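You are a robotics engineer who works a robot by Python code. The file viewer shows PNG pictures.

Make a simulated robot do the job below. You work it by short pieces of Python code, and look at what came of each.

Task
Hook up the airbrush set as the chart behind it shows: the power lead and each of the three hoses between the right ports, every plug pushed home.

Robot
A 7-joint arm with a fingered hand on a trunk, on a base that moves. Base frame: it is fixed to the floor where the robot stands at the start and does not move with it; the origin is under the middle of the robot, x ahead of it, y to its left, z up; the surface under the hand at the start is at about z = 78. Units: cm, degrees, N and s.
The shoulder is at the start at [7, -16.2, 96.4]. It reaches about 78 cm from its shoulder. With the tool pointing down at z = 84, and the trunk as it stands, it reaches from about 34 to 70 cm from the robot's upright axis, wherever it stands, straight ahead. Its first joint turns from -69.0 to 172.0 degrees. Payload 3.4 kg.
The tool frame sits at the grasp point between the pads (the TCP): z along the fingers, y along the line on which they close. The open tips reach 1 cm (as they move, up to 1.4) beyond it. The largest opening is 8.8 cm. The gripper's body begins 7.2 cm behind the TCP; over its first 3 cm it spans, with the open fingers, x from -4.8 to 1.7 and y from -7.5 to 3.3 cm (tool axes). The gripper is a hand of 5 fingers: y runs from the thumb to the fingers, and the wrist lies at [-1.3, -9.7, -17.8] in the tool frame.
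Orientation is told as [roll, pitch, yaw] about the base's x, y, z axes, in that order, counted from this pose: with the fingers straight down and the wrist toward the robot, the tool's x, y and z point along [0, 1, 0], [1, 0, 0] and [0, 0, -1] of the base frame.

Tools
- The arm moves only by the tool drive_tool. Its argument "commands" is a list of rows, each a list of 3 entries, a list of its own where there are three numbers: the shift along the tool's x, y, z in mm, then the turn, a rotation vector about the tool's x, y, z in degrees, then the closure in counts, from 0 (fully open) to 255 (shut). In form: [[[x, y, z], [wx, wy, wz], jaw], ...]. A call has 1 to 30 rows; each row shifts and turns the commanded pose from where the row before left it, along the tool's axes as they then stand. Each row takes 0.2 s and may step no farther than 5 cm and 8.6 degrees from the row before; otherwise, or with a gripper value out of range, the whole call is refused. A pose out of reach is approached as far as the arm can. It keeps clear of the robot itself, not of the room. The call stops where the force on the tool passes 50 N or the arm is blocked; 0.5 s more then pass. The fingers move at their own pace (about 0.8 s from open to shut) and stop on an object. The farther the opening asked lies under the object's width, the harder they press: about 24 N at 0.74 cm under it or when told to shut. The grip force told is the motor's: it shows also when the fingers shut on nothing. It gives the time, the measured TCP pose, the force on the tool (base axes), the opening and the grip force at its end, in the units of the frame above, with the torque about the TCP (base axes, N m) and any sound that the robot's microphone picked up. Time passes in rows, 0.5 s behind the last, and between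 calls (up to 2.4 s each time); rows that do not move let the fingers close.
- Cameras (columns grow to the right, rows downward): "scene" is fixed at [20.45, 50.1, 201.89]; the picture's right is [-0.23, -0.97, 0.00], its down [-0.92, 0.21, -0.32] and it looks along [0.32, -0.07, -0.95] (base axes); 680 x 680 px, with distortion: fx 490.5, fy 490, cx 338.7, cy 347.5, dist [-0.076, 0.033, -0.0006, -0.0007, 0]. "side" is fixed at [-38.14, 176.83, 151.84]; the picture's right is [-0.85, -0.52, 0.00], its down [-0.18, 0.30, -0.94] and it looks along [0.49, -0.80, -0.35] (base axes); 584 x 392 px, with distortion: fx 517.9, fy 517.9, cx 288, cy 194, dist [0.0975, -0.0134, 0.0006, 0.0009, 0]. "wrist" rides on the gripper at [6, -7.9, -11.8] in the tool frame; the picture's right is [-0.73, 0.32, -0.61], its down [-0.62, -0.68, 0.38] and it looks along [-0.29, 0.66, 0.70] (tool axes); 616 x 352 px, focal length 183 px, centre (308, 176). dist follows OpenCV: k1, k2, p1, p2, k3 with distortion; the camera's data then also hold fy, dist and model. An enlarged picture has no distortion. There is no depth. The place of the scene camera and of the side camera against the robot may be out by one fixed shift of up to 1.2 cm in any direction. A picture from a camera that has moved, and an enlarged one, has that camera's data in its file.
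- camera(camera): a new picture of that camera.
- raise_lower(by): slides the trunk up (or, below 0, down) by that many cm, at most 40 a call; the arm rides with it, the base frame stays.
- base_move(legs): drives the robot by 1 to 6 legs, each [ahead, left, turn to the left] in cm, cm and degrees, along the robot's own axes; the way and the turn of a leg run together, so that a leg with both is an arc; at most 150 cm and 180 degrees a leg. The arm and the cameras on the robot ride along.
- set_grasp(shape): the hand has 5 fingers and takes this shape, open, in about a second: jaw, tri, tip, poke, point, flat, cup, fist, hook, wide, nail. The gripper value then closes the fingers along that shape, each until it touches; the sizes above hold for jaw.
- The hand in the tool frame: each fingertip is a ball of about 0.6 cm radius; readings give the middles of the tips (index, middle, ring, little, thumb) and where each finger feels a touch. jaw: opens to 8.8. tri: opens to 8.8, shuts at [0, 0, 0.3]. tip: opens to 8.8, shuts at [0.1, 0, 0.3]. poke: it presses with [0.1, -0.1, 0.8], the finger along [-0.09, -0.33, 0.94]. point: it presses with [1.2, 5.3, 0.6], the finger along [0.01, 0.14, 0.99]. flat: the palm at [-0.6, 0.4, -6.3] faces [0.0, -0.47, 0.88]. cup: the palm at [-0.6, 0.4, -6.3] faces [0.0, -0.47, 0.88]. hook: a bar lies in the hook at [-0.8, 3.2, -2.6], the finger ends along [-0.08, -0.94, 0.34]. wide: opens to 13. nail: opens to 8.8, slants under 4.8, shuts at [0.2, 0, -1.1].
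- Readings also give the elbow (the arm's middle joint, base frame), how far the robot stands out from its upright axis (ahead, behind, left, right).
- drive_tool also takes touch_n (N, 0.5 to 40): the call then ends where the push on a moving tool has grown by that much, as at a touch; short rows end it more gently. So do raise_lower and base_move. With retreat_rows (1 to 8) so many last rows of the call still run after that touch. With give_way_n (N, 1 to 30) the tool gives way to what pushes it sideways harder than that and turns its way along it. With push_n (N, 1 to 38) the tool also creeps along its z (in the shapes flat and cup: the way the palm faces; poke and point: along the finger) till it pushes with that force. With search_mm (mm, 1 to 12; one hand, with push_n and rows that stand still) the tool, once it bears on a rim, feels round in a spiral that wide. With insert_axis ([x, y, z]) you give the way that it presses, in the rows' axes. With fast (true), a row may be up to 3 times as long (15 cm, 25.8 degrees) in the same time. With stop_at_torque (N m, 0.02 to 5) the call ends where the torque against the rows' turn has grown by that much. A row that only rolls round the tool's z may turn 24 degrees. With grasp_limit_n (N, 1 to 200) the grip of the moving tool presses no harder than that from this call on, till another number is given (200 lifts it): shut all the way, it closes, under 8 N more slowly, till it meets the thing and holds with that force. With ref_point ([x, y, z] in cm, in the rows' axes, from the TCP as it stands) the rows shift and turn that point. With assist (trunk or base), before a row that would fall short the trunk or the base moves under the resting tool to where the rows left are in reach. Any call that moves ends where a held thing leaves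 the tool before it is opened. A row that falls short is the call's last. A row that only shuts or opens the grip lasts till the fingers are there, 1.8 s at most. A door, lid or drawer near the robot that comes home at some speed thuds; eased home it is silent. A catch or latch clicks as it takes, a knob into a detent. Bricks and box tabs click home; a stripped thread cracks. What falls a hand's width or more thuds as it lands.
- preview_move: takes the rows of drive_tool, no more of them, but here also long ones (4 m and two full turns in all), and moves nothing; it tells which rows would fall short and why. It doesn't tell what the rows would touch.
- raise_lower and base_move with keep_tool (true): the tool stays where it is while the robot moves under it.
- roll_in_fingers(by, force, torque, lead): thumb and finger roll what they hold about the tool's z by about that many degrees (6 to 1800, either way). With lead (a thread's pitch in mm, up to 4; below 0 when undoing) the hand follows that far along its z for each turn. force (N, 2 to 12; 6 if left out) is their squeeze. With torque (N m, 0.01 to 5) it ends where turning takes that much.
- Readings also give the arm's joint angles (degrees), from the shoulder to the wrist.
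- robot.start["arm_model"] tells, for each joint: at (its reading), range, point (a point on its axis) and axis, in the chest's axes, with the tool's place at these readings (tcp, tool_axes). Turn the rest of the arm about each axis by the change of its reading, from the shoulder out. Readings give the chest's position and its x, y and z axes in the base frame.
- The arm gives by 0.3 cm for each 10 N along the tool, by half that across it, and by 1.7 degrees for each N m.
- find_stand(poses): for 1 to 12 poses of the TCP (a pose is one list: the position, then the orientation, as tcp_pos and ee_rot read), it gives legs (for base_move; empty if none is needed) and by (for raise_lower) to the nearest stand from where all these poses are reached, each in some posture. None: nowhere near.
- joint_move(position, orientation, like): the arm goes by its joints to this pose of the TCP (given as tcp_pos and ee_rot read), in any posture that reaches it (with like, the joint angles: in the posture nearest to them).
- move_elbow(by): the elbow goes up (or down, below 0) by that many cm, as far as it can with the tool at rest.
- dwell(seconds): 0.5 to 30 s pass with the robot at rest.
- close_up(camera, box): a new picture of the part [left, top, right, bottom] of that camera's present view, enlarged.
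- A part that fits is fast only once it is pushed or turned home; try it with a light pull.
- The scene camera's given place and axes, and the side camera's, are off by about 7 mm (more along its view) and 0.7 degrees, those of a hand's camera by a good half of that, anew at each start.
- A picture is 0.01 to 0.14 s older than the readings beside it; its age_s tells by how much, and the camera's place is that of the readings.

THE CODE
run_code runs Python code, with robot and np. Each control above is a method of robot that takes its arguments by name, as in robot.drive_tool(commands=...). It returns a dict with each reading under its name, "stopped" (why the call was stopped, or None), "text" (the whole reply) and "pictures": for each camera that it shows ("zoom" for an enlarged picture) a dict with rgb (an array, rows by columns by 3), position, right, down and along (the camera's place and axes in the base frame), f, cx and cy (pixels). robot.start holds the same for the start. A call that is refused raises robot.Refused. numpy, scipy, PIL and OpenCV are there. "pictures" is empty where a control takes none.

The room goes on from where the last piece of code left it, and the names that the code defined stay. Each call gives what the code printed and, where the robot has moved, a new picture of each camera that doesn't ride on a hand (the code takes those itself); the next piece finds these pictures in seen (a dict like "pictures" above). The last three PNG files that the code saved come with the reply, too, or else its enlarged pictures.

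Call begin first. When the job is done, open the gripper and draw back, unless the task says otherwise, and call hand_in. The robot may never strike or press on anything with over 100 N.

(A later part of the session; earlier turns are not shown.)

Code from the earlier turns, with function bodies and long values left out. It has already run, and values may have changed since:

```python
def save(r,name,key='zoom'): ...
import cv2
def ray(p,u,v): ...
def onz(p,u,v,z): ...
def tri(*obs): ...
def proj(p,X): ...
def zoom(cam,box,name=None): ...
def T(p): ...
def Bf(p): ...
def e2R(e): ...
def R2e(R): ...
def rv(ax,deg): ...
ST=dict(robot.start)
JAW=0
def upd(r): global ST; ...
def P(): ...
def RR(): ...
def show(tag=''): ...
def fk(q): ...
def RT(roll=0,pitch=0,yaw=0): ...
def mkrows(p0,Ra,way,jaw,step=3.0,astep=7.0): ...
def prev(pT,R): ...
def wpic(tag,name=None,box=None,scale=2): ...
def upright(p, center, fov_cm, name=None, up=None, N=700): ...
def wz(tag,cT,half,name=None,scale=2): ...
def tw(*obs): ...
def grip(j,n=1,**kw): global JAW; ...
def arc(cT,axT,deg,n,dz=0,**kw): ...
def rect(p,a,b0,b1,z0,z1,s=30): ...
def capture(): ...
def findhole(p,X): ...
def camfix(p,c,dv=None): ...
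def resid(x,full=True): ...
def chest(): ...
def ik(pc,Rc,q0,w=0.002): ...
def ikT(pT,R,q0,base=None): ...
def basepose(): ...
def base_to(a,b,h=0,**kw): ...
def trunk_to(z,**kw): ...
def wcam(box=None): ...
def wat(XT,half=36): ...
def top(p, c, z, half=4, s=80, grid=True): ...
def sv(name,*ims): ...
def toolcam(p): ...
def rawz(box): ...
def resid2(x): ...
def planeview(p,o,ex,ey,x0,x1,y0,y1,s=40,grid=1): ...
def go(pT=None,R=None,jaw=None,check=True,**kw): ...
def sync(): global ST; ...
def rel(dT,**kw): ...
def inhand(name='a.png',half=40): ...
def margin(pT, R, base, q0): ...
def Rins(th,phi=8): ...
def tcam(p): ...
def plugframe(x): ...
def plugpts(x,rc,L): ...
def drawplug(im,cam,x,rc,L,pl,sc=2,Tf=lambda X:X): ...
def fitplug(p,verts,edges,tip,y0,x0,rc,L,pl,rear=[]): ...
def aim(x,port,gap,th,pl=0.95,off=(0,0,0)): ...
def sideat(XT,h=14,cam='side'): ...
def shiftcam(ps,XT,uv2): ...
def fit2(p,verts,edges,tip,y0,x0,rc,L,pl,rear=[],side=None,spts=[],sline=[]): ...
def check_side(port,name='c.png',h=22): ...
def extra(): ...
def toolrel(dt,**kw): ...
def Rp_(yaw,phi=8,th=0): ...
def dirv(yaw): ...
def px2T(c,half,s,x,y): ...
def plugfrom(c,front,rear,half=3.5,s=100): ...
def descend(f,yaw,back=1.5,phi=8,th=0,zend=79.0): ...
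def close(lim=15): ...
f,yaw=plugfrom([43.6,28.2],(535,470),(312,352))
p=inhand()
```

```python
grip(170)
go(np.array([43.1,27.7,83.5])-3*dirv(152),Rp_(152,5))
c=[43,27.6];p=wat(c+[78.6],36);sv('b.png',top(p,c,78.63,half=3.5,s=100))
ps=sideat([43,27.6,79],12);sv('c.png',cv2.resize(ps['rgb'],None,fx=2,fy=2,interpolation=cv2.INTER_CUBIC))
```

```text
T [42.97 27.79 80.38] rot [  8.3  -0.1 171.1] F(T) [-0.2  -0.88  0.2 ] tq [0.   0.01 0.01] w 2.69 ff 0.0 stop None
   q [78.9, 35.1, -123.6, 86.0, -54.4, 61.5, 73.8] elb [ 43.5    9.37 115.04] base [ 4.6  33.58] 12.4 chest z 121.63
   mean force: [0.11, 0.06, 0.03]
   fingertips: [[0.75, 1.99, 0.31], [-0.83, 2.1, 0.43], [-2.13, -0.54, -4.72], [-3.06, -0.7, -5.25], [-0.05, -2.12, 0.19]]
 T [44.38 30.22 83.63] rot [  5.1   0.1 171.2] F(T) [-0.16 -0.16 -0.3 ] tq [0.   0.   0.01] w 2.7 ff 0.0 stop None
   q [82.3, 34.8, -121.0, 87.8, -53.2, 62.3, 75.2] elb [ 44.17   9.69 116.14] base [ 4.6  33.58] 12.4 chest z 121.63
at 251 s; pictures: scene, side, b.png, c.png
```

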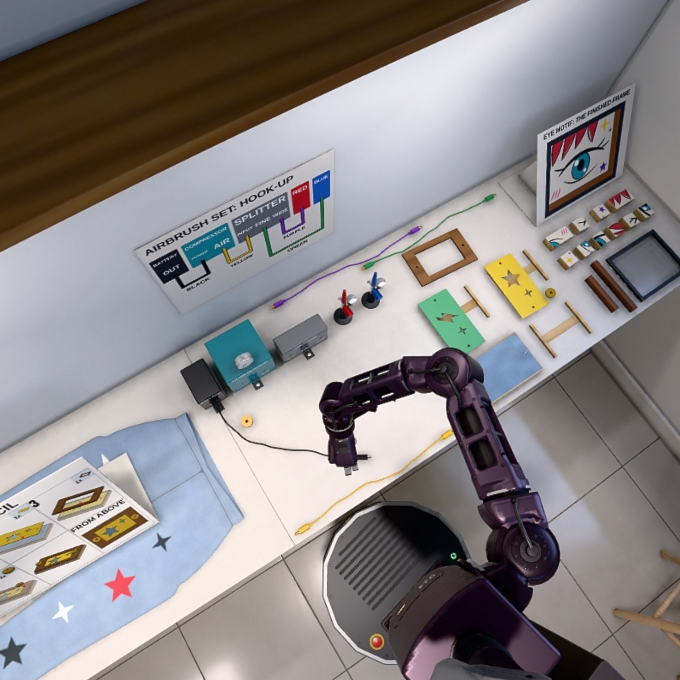

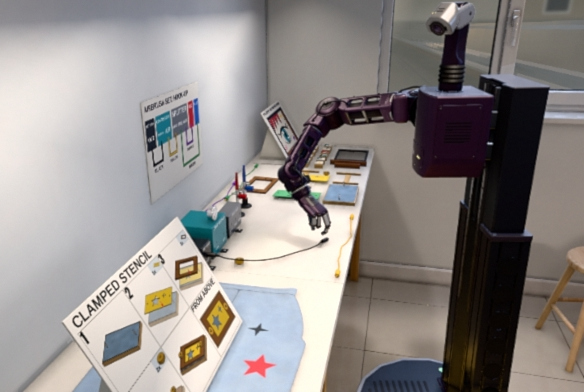

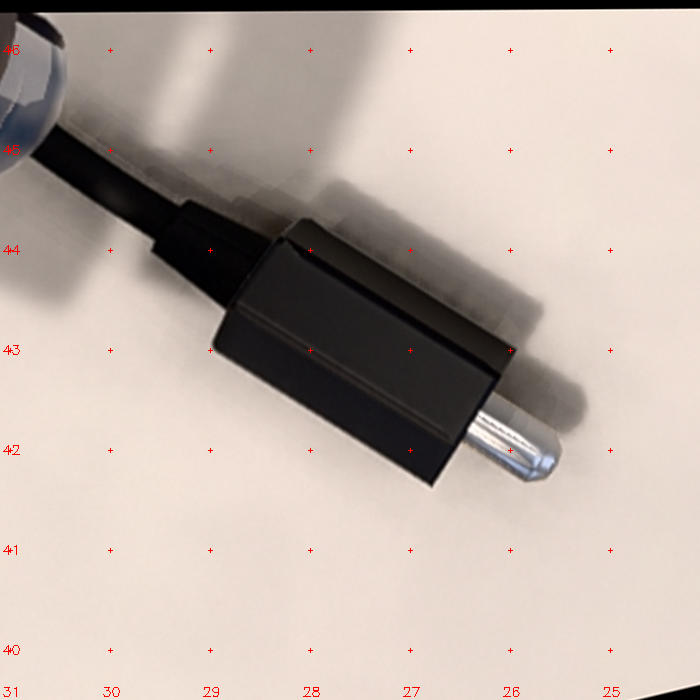

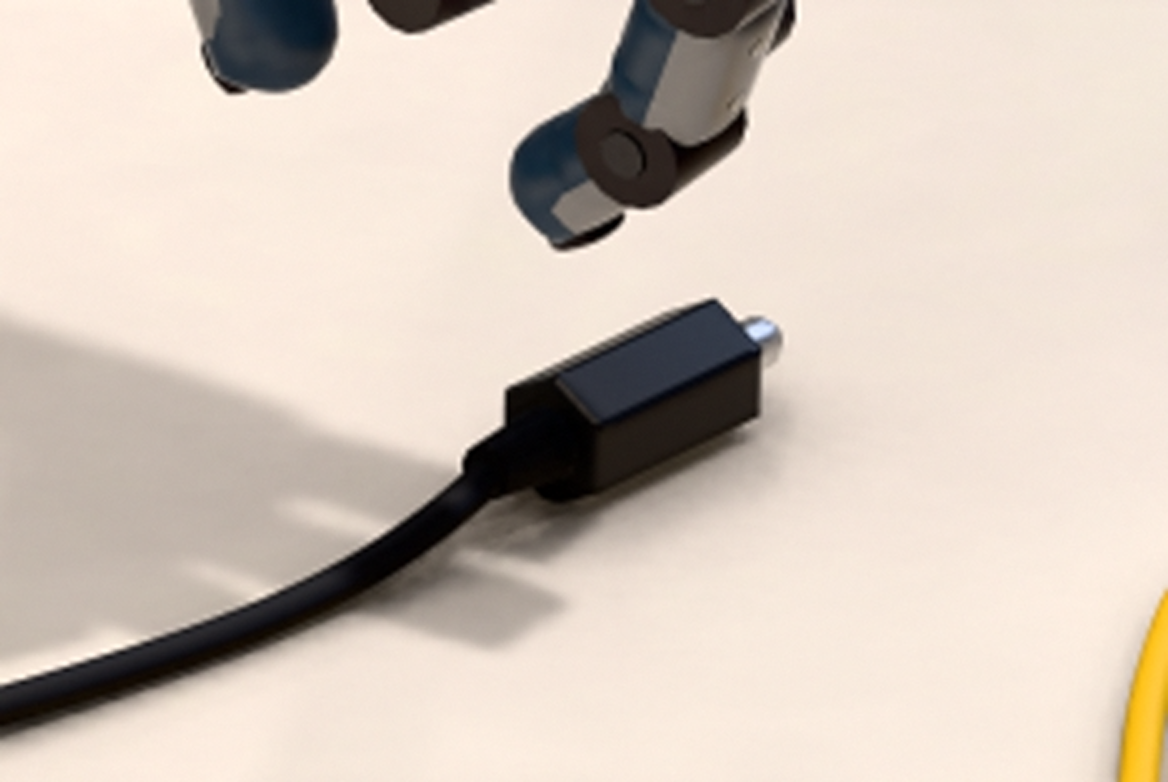

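```python
f,yaw=plugfrom(c,(474,418),(256,283))
g=descend(f,yaw,back=1.5,phi=5,zend=79.05)
def pressclose(pn=5,lim=200):
    global JAW
    r=upd(robot.drive_tool(commands=[[[0,0,0],[0,0,0],178]]*8,push_n=pn,grasp_limit_n=lim));show();extra()
    JAW=255
    r=upd(robot.drive_tool(commands=[[[0,0,0],[0,0,0],j] for j in (190,198,204,210,216,225,255,255,255,255)],push_n=pn));show();extra()
pressclose()
p=inhand()
ps=sideat([43,27.6,79.5],12);sv('c.png',cv2.resize(ps['rgb'],None,fx=2,fy=2,interpolation=cv2.INTER_CUBIC))
```

```text
front [42.32 26.36] yaw -211.76852726293328 len 2.5641567814780784
 T [43.1  27.94 80.92] rot [  5.   -0.2 167.2] F(T) [ 0.    0.32 -0.2 ] tq [-0.04  0.01 -0.02] w 2.59 ff 0.0 stop None
   q [79.2, 38.7, -122.3, 89.5, -54.7, 57.7, 75.2] elb [ 42.67   7.53 115.38] base [ 4.6  33.58] 12.4 chest z 121.63
 T [42.93 27.67 79.58] rot [  5.   -0.2 167.2] F(T) [ 0.28 -0.73  0.1 ] tq [ 0.02  0.02 -0.01] w 2.58 ff 0.0 stop None
   q [77.1, 38.1, -122.3, 87.4, -54.9, 57.1, 73.5] elb [ 42.59   7.89 114.22] base [ 4.6  33.58] 12.4 chest z 121.63
 T [42.92 27.6  79.06] rot [  5.    0.1 167.2] F(T) [0.23 0.98 0.1 ] tq [ 0.04  0.01 -0.04] w 2.6 ff 0.0 stop stopped in row 5: the force on the tool changed by as much as was asked; the commanded pose now lies on the row's line, as far along as the tool got
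   q [76.6, 37.8, -122.5, 87.0, -55.3, 56.5, 73.6] elb [ 42.79   7.74 114.23] base [ 4.6  33.58] 12.4 chest z 121.63
 T [42.83 27.73 78.99] rot [  4.9   0.1 167.3] F(T) [-0.74 -1.23  4.9 ] tq [0.04 0.06 0.06] w 2.55 ff 0.1 stop None
   q [76.5, 37.7, -122.4, 86.9, -55.2, 56.7, 73.4] elb [ 42.54   7.8  114.1 ] base [ 4.6  33.58] 12.4 chest z 121.64
   mean force: [-0.29, -0.95, 4.61]
   fingertips: [[0.75, 1.88, 0.31], [-0.67, 1.9, 0.28], [-2.13, -0.54, -4.72], [-3.06, -0.7, -5.25], [0.0, -2.03, 0.28]]
   touch: [-, [-1.0, 1.68, 0.95], -, -, -]
 T [42.78 27.7  78.89] rot [  5.    0.3 167.1] F(T) [-0.97  0.86  5.4 ] tq [-0.01  0.   -0.03] w 1.51 ff 12.4 stop None
   q [76.5, 37.7, -122.4, 86.8, -55.4, 56.5, 73.5] elb [ 42.54   7.8  114.1 ] base [ 4.6  33.58] 12.4 chest z 121.66
   mean force: [-0.68, 0.17, 4.68]
   fingertips: [[0.63, 1.35, 0.33], [-0.7, 1.23, 0.24], [-2.05, -0.47, -5.29], [-3.05, -0.63, -5.69], [0.03, -0.88, 0.04]]
   touch: [[0.74, 0.91, 0.39], [-0.71, 0.86, 0.32], -, -, [0.08, -0.57, 0.31]]
at 261 s; pictures: scene, side, b.png, a.png, c.png
```

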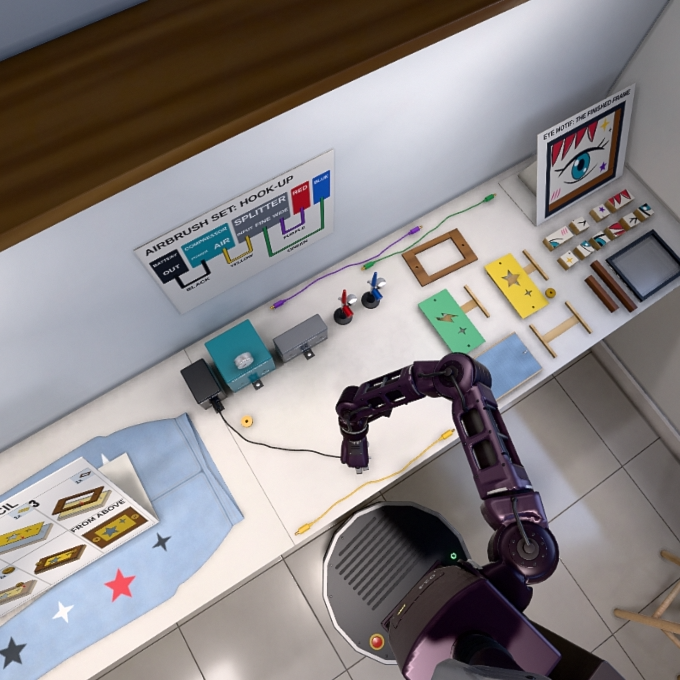

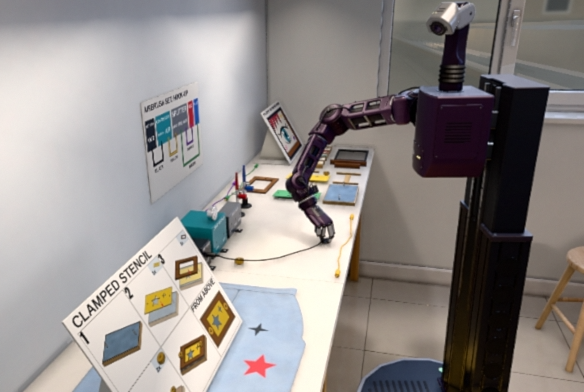

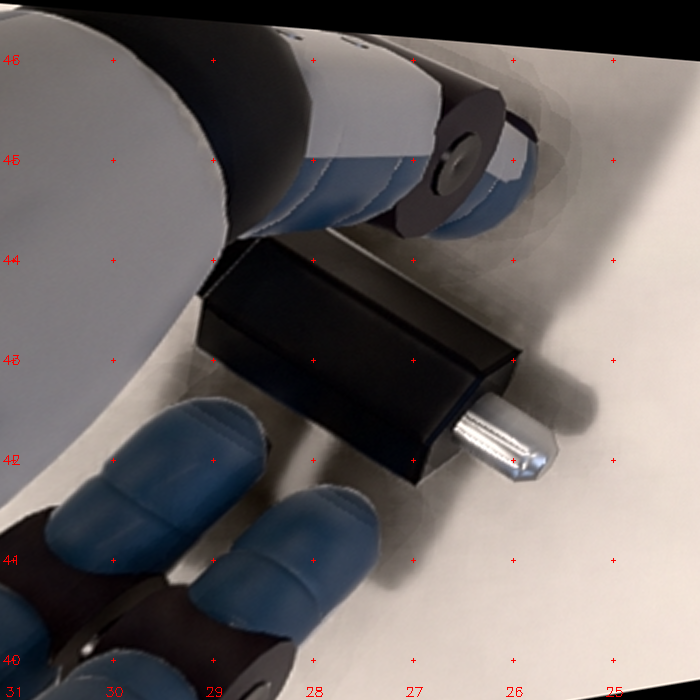

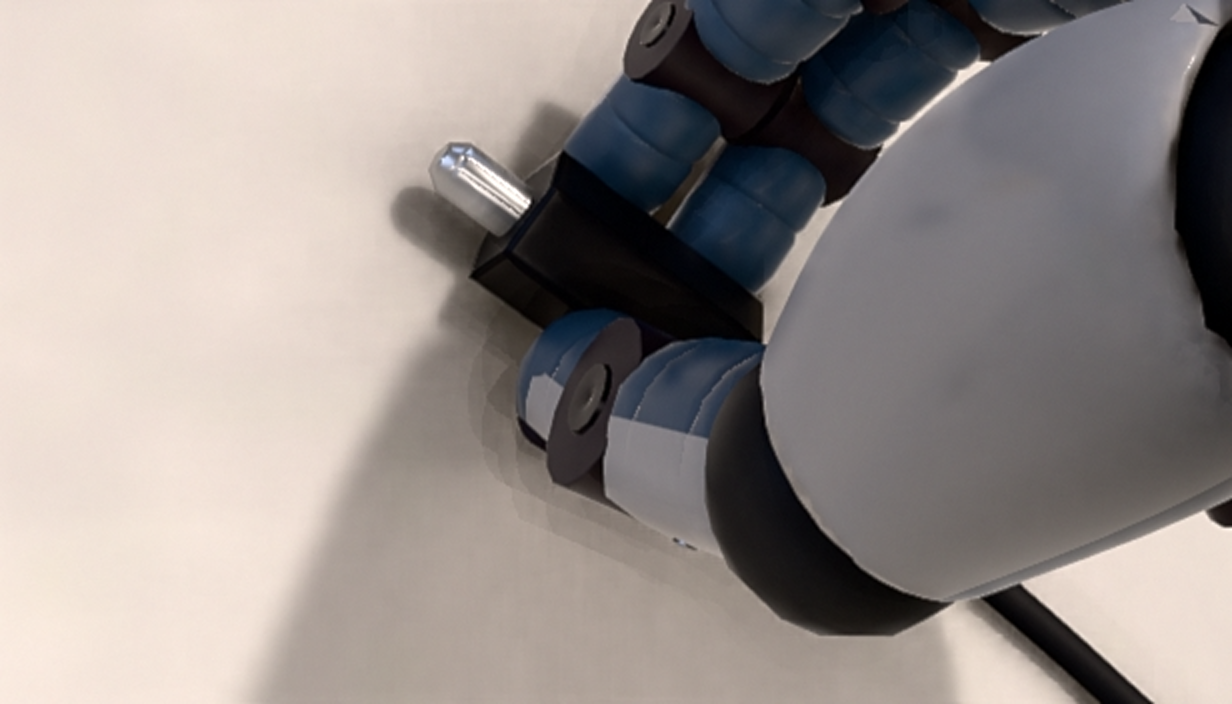

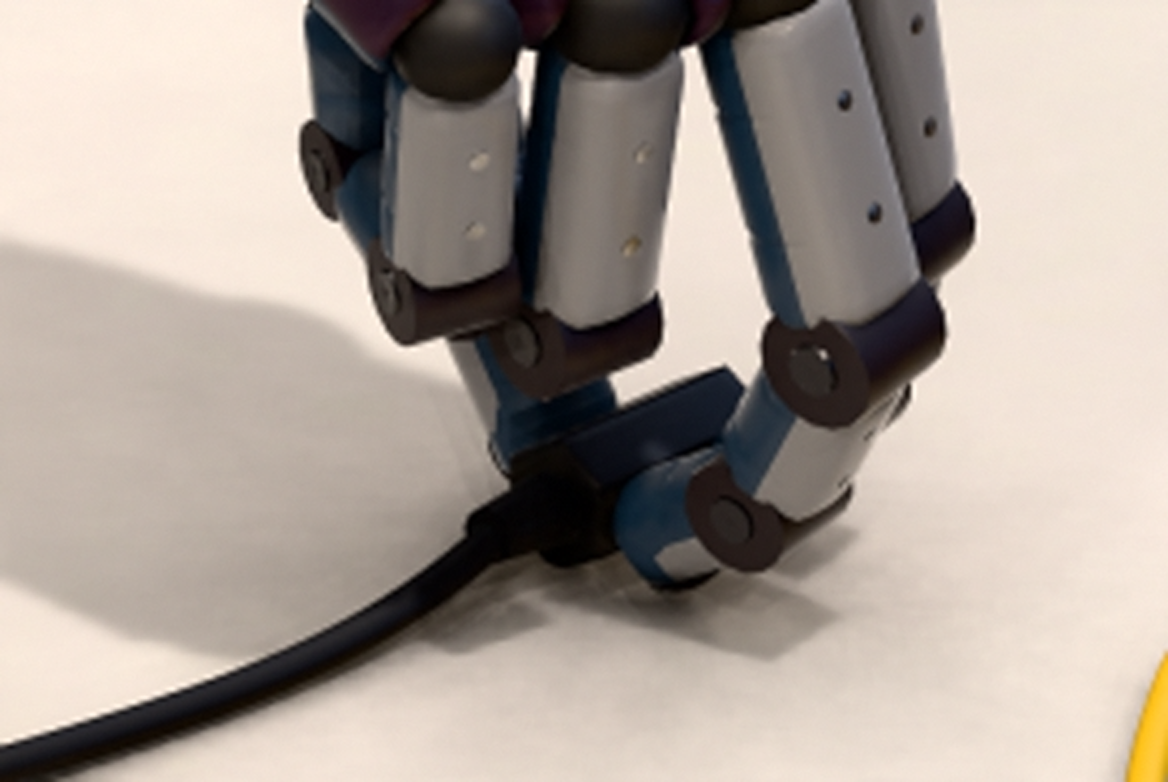

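```python
rel([0.1,0.1,0.9],step=0.15,hold=3);extra()
if not ST['stopped']:
    rel([1,1,4],step=0.6,hold=3);extra()
p=inhand()
```

```text
T [43.04 27.82 79.81] rot [  5.1   0.2 167.1] F(T) [0.74 0.91 0.5 ] tq [-0.02  0.04 -0.04] w 0.63 ff 18.1 stop None
   q [77.5, 38.0, -122.3, 87.7, -55.3, 57.1, 74.3] elb [ 43.02   7.68 114.68] base [ 4.6  33.58] 12.4 chest z 121.76
   mean force: [0.09, 0.04, 0.04]
   fingertips: [[0.67, 0.57, 0.19], [-0.61, 0.93, 0.25], [-2.15, -0.56, -5.18], [-3.05, -0.63, -5.69], [0.05, -0.45, 0.13]]
   touch: [[0.79, 0.49, 0.54], [-0.48, 0.71, 0.76], -, -, [-0.1, -0.38, 0.4]]
 T [43.23 27.94 80.5 ] rot [  5.1   0.2 167.1] F(T) [ 0.76 -0.26  0.  ] tq [-0.01 -0.03 -0.02] w 0.0 ff 17.2 stop stopped in row 4: the held thing left the tool; the commanded pose is now the measured one
   q [78.5, 38.3, -122.0, 88.6, -55.2, 57.7, 75.1] elb [ 42.77   7.82 114.87] base [ 4.6  33.58] 12.4 chest z 121.75
   fingertips: [[0.75, 0.46, 0.43], [-0.65, 0.42, 0.3], [-2.11, -0.57, -4.71], [-3.02, -0.69, -5.25], [-0.04, -0.43, 0.26]]
   stopped in row 4: the held thing left the tool; the commanded pose is now the measured one
at 264 s; pictures: scene, side, a.png
```

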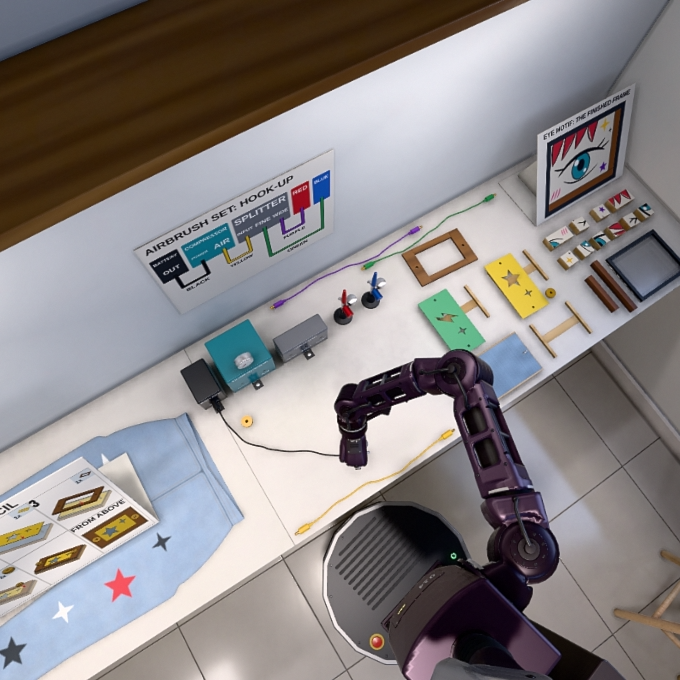

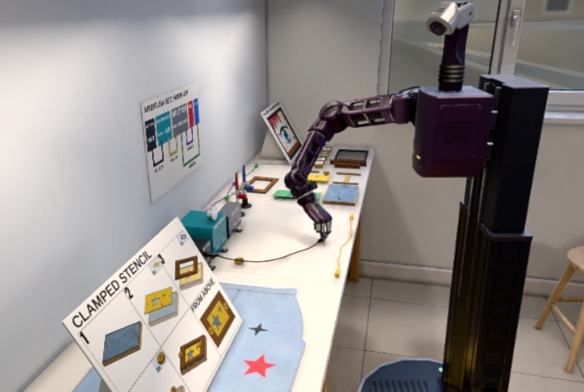

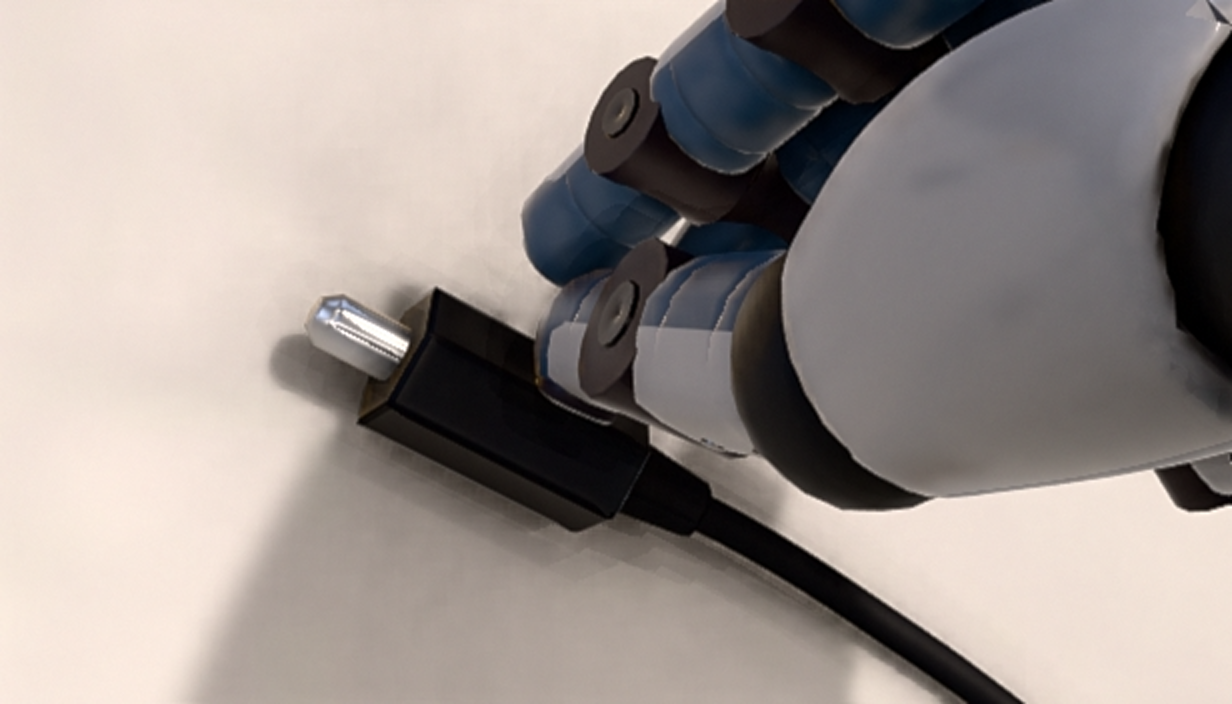

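```python
go(np.array([43.1,27.7,84.5])-3*dirv(152),Rp_(152,4),jaw=170)
upd(robot.set_grasp(shape='nail'));grip(178)
c=[43,27.6];p=wat(c+[78.6],36);sv('b.png',top(p,c,78.63,half=3.5,s=100))
p=inhand()
```

```text
T [44.53 30.27 84.62] rot [  4.    0.2 171.1] F(T) [-0.1  -0.28 -0.4 ] tq [-0.03  0.    0.  ] w 2.62 ff 0.1 stop None
   q [83.3, 36.3, -120.0, 90.1, -54.0, 62.4, 76.1] elb [ 43.94   8.91 117.03] base [ 4.6  33.58] 12.4 chest z 121.75
 T [44.54 30.31 84.62] rot [  4.    0.1 171.1] F(T) [ 0.7   0.18 -0.2 ] tq [0.   0.   0.01] w 2.58 ff 0.0 stop None
   q [83.2, 36.3, -119.9, 90.0, -53.9, 62.4, 76.1] elb [ 43.94   8.91 117.03] base [ 4.6  33.58] 12.4 chest z 121.75
   mean force: [0.07, -0.11, 0.2]
   fingertips: [[0.1, 1.89, -1.03], [-0.69, -0.31, -3.96], [-2.11, -0.57, -4.71], [-3.11, -0.68, -5.19], [0.11, -1.91, -1.05]]
at 268 s; pictures: scene, side, b.png, a.png
```

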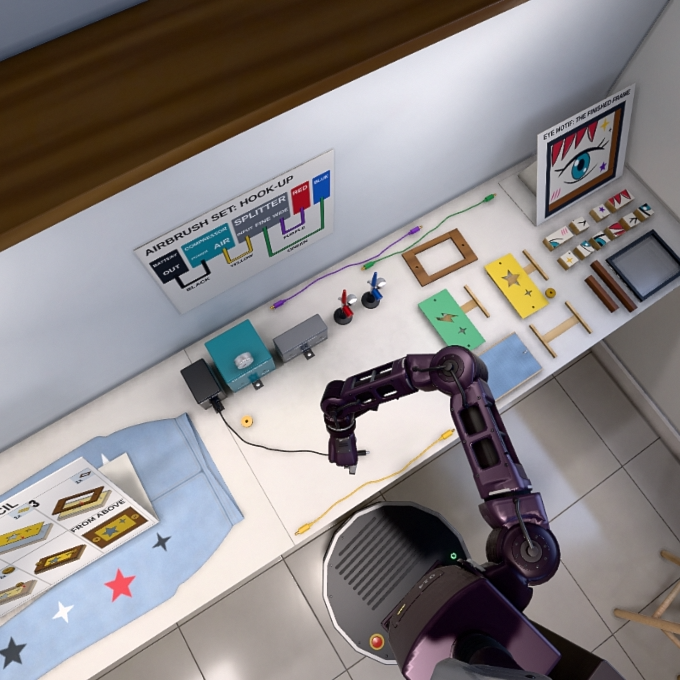

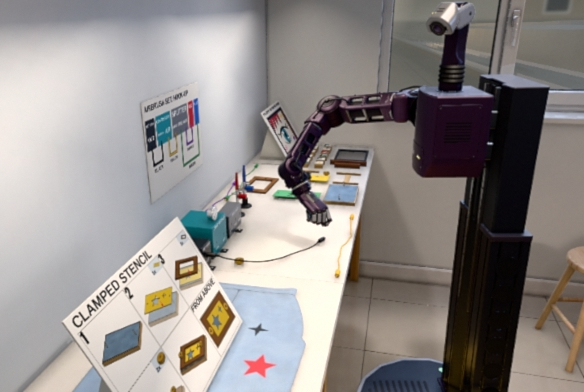

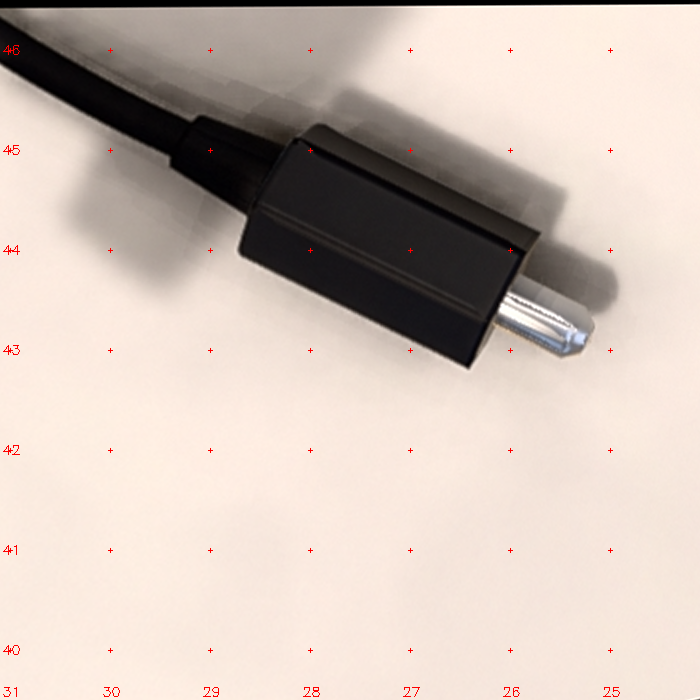

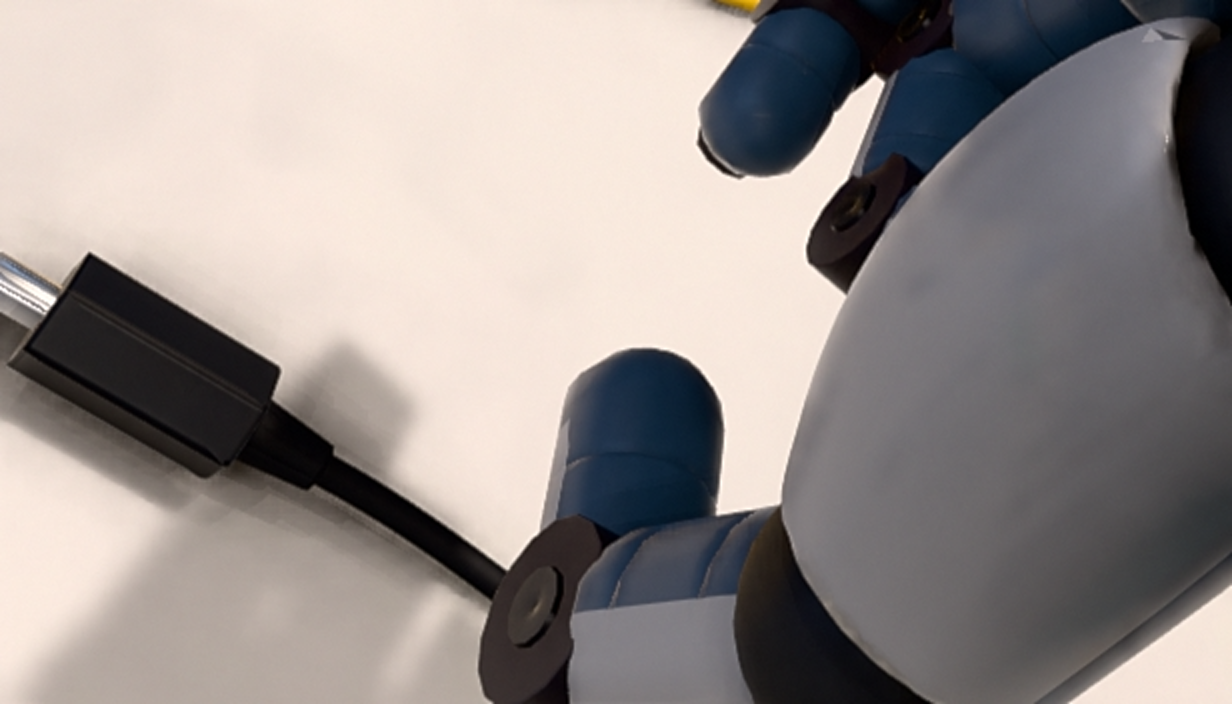

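```python
def descend_n(f,yaw,back=1.55,phi=4,th=0):
    R=Rp_(yaw,phi,th);g=np.array([f[0],f[1],0])-back*dirv(yaw);o=T(R@np.array([0.17,0,-1.05]))
    sync();go(g-o+[0,0,81],R,jaw=178,step=1.2,astep=4)
    sync();go(g-o+[0,0,79.3],R,step=0.4,touch_n=4)
    sync();go(g-o+[0,0,78.85],R,step=0.1,touch_n=3,check=False)
    p=wat(g+[0,0,78.6],40);sv('b.png',top(p,g,78.63,half=3.5,s=100));return g
f,yaw=plugfrom(c,(505,300),(282,190))
g=descend_n(f,yaw)
r=upd(robot.drive_tool(commands=[[[0,0,0],[0,0,0],178]]*10,push_n=3));show();extra()
JAW=255
r=upd(robot.drive_tool(commands=[[[0,0,0],[0,0,0],255]]*8,push_n=3,grasp_limit_n=5));show();extra()
p=inhand()
ps=sideat([44,27.6,79.5],12);sv('c.png',cv2.resize(ps['rgb'],None,fx=2,fy=2,interpolation=cv2.INTER_CUBIC))
```

```text
front [43.5  26.05] yaw -206.25590428770133 len 2.4865437860612882
 T [43.99 27.62 79.97] rot [  4.    0.  172.8] F(T) [-0.06  0.13 -0.3 ] tq [ 0.01 -0.01 -0.01] w 2.58 ff 0.1 stop None
   q [77.1, 36.8, -120.8, 84.8, -55.7, 61.4, 68.9] elb [ 43.29   8.75 114.41] base [ 4.6  33.58] 12.4 chest z 121.75
 T [44.08 27.67 78.29] rot [  4.    0.  172.8] F(T) [-0.06  0.13 -0.6 ] tq [0.02 0.02 0.  ] w 2.58 ff 0.1 stop None
   q [74.7, 35.5, -120.5, 81.4, -55.6, 61.1, 66.9] elb [ 42.91   8.91 113.04] base [ 4.6  33.58] 12.4 chest z 121.75
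 T [44.09 27.61 77.68] rot [  4.    0.  172.8] F(T) [-0.22  0.29  0.2 ] tq [0.   0.03 0.  ] w 2.58 ff 0.0 stop None
   q [73.9, 35.2, -120.4, 80.5, -55.6, 60.9, 66.2] elb [ 42.86   9.22 112.75] base [ 4.6  33.58] 12.4 chest z 121.75
 T [44.02 27.54 77.54] rot [  4.1   0.2 172.8] F(T) [ 1.29 -0.23  4.1 ] tq [0.01 0.04 0.  ] w 2.68 ff 0.0 stop None
   q [73.7, 35.0, -120.5, 80.3, -55.9, 60.6, 66.4] elb [ 43.05   9.46 112.75] base [ 4.6  33.58] 12.4 chest z 121.76
   mean force: [0.25, -0.15, 2.62]
   fingertips: [[0.1, 1.89, -1.03], [-0.69, -0.31, -3.96], [-2.04, -0.61, -4.58], [-3.11, -0.68, -5.19], [0.09, -2.08, -1.24]]
   touch: [[0.51, 1.6, -0.51], -, -, -, -]
 T [44.07 27.48 77.45] rot [  4.1   0.3 172.8] F(T) [ 0.79 -0.17  3.1 ] tq [-0.04  0.06  0.  ] w 1.14 ff 4.4 stop None
   q [73.6, 35.0, -120.6, 80.4, -56.1, 60.4, 66.5] elb [ 42.93   9.24 112.7 ] base [ 4.6  33.58] 12.4 chest z 121.75
   mean force: [0.13, 0.26, 2.41]
   fingertips: [[0.36, 1.03, -1.03], [-0.67, -0.27, -4.65], [-2.08, -0.48, -5.37], [-3.04, -0.48, -5.86], [0.25, -1.3, -1.22]]
   touch: [[0.32, 0.78, -1.04], -, -, -, [0.12, -0.93, -0.9]]
at 278 s; pictures: scene, side, b.png, a.png, c.png
```

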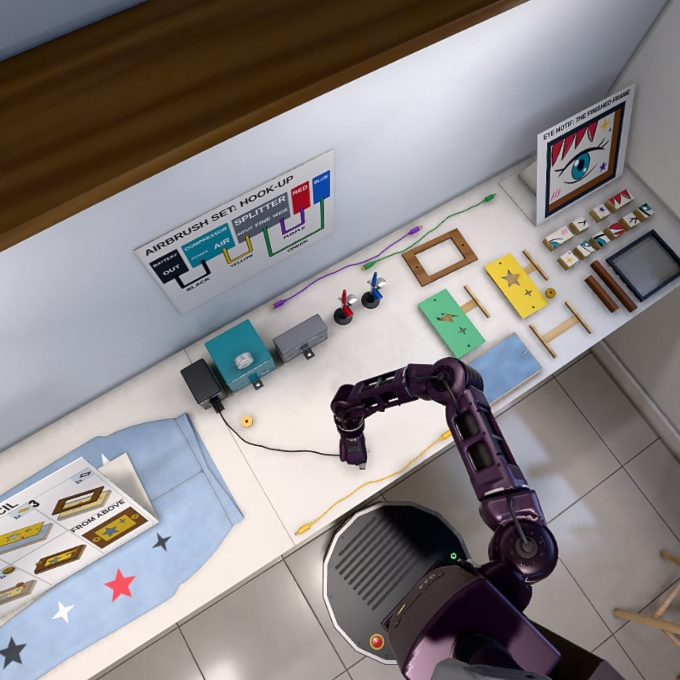

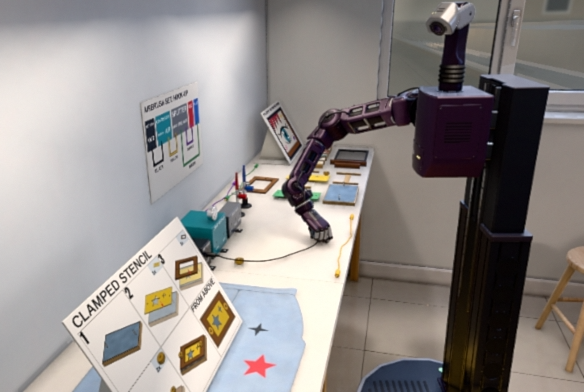

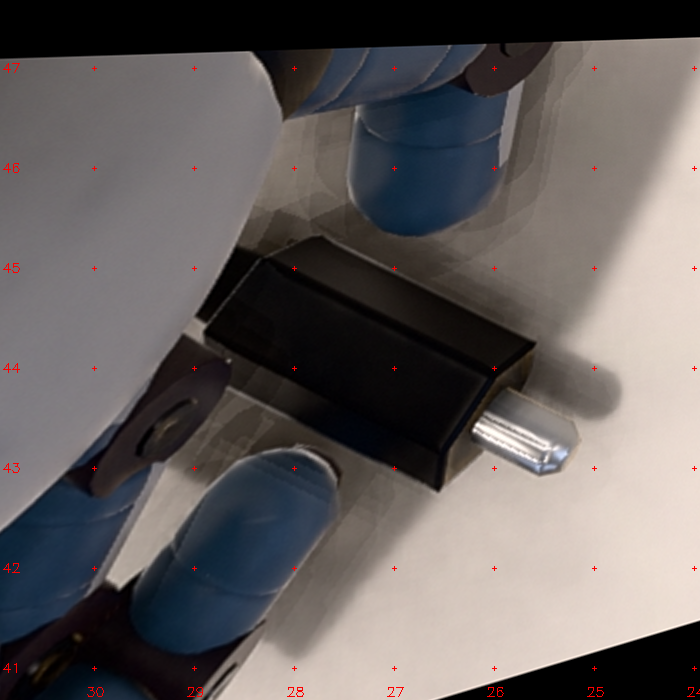

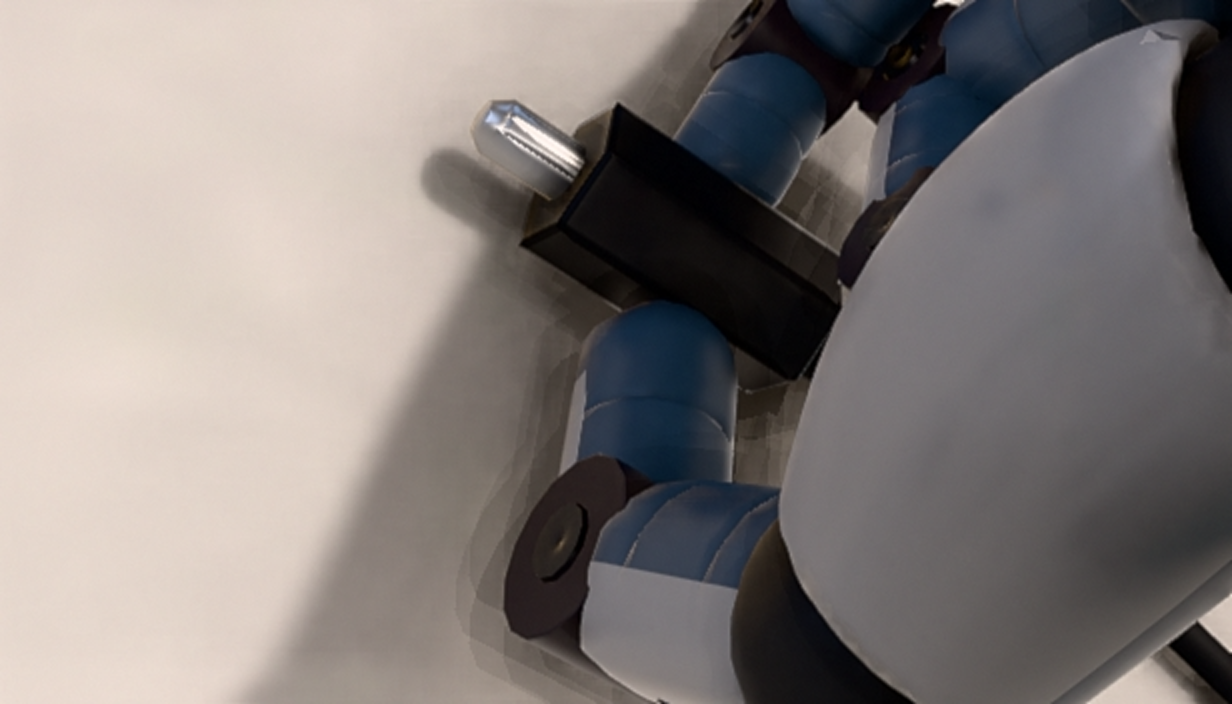

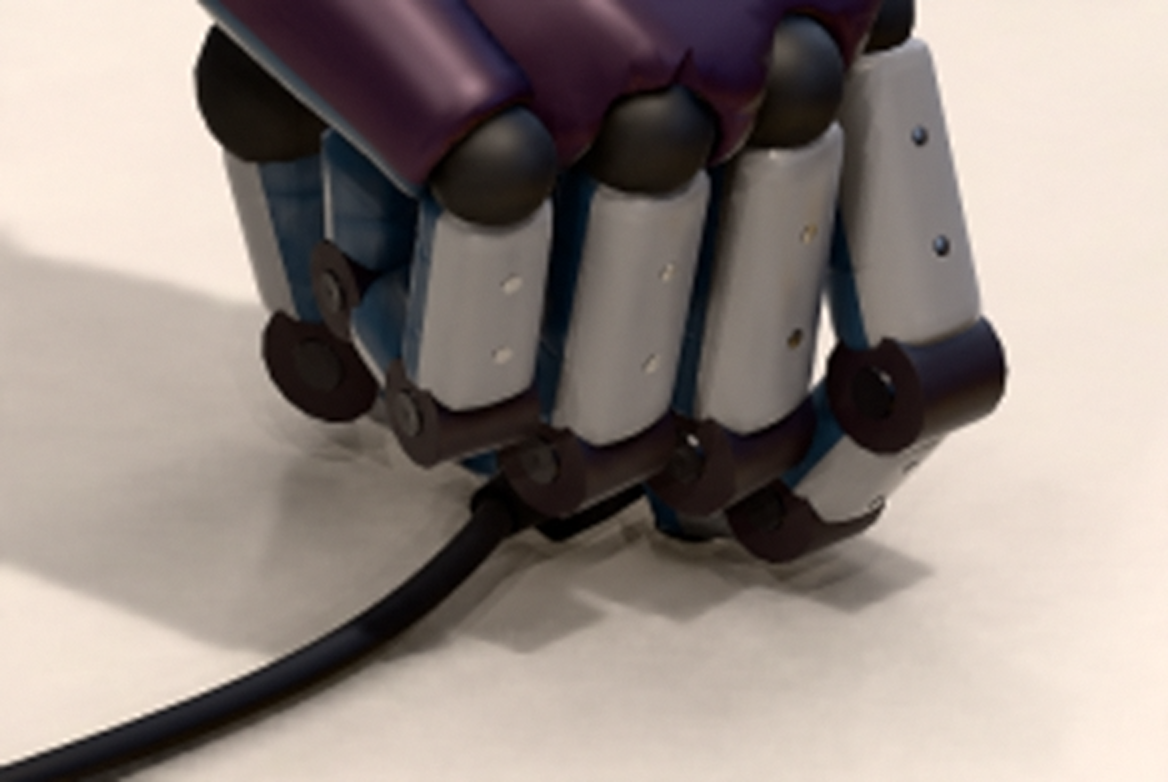

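```python
rel([0,0,1.6],step=0.8,hold=2);extra()
p=inhand()
ps=sideat([44,27.6,80.5],12);sv('c.png',cv2.resize(ps['rgb'],None,fx=2,fy=2,interpolation=cv2.INTER_CUBIC))
```

```text
T [44.06 27.41 78.89] rot [  4.1   0.3 172.8] F(T) [-0.57 -0.12 -0.3 ] tq [-0.02  0.01  0.03] w 1.09 ff 5.5 stop None
   q [75.7, 36.3, -120.7, 83.4, -56.3, 60.9, 68.3] elb [ 42.98   8.53 113.87] base [ 4.6  33.58] 12.4 chest z 121.75
   mean force: [-0.16, 0.11, 0.02]
   fingertips: [[0.36, 1.03, -1.03], [-0.67, -0.27, -4.65], [-2.1, -0.54, -5.34], [-3.04, -0.48, -5.86], [0.25, -1.3, -1.22]]
   touch: [[0.26, 0.63, -1.32], -, -, -, [0.2, -0.92, -1.09]]
at 279 s; pictures: scene, side, a.png, c.png
```

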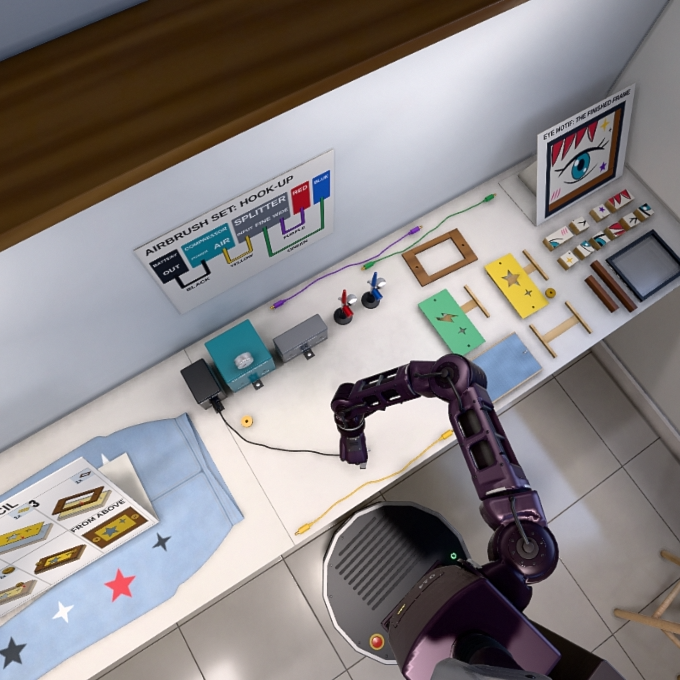

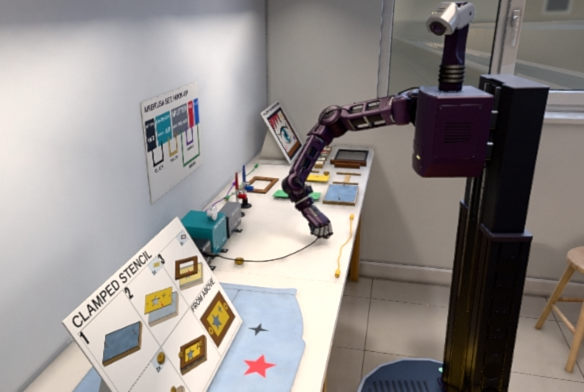

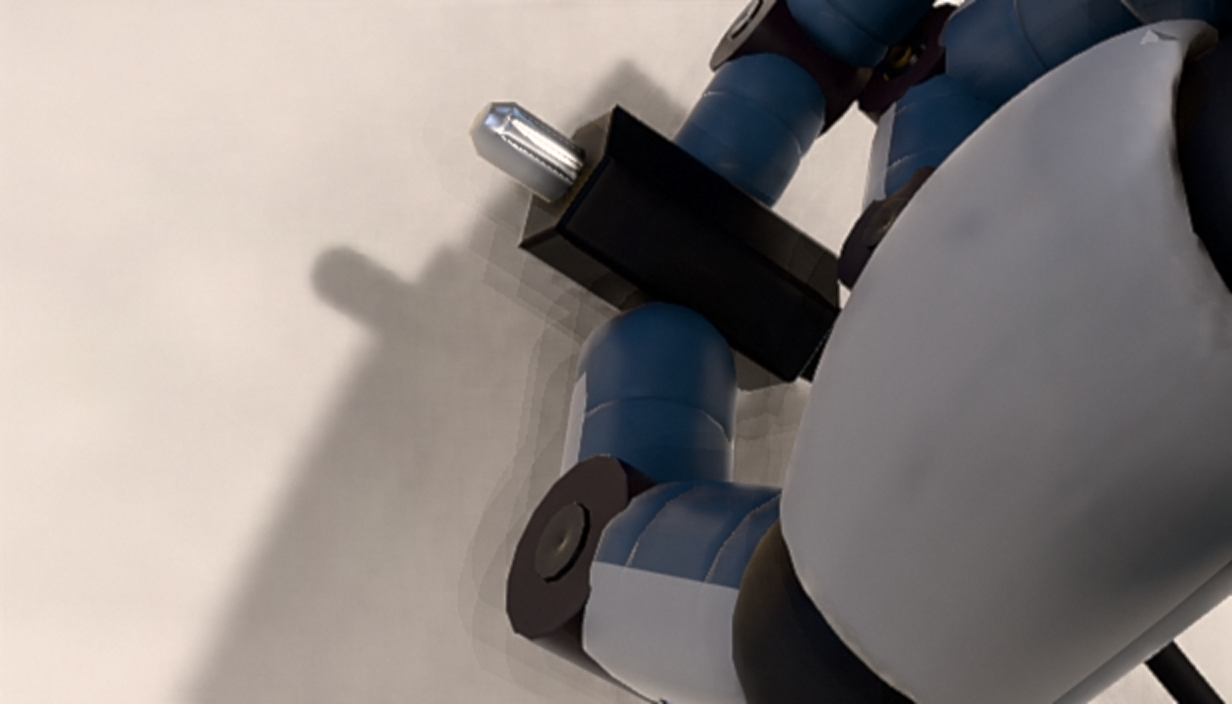

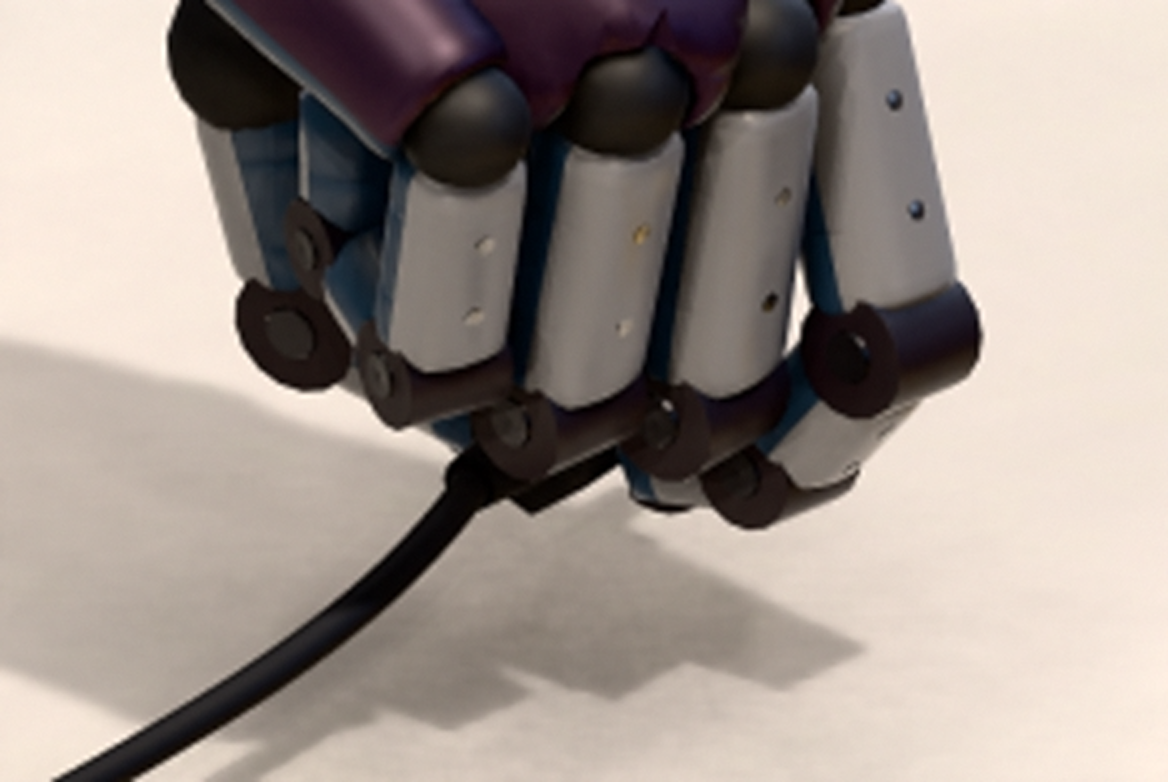

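```python
for lim in (9,14,18):
    grip(255,3,grasp_limit_n=lim)
p=inhand()
```

```text
T [44.07 27.4  78.89] rot [  4.1   0.3 172.8] F(T) [-0.1 -0.6 -0.2] tq [0.01 0.03 0.02] w 0.91 ff 9.3 stop None
   q [75.7, 36.3, -120.7, 83.4, -56.3, 60.9, 68.2] elb [ 42.98   8.53 113.87] base [ 4.6  33.58] 12.4 chest z 121.75
   mean force: [0.18, 0.1, -0.14]
   fingertips: [[0.31, 0.95, -1.08], [-0.75, -0.17, -4.89], [-2.15, -0.41, -5.51], [-3.12, -0.52, -5.88], [0.25, -1.3, -1.22]]
   touch: [[0.22, 0.54, -1.2], -, -, -, [0.29, -0.89, -1.0]]
 T [44.06 27.41 78.89] rot [  4.1   0.3 172.8] F(T) [-0.13 -0.06  0.1 ] tq [0.   0.   0.01] w 0.7 ff 13.9 stop None
   q [75.7, 36.3, -120.7, 83.4, -56.3, 60.9, 68.2] elb [ 42.98   8.53 113.87] base [ 4.6  33.58] 12.4 chest z 121.75
   mean force: [0.11, -0.02, -0.17]
   fingertips: [[0.68, 0.82, -1.07], [-0.75, -0.17, -4.89], [-2.14, -0.35, -5.49], [-3.12, -0.52, -5.88], [0.17, -1.19, -1.21]]
   touch: [[0.63, 0.51, -1.12], -, -, -, [0.32, -0.8, -1.03]]
 T [44.06 27.41 78.89] rot [  4.1   0.3 172.8] F(T) [-0.92  0.1   0.4 ] tq [-0.04  0.01  0.04] w 0.68 ff 18.1 stop None
   q [75.7, 36.3, -120.7, 83.4, -56.3, 60.9, 68.2] elb [ 42.98   8.53 113.87] base [ 4.6  33.58] 12.4 chest z 121.75
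   mean force: [-0.08, 0.06, -0.07]
   fingertips: [[0.4, 0.88, -1.09], [-0.75, -0.17, -4.89], [-2.14, -0.35, -5.49], [-3.12, -0.52, -5.88], [0.31, -1.22, -1.21]]
   touch: [[0.31, 0.51, -1.18], -, -, -, [0.31, -0.84, -1.11]]
at 281 s; pictures: scene, side, a.png
```

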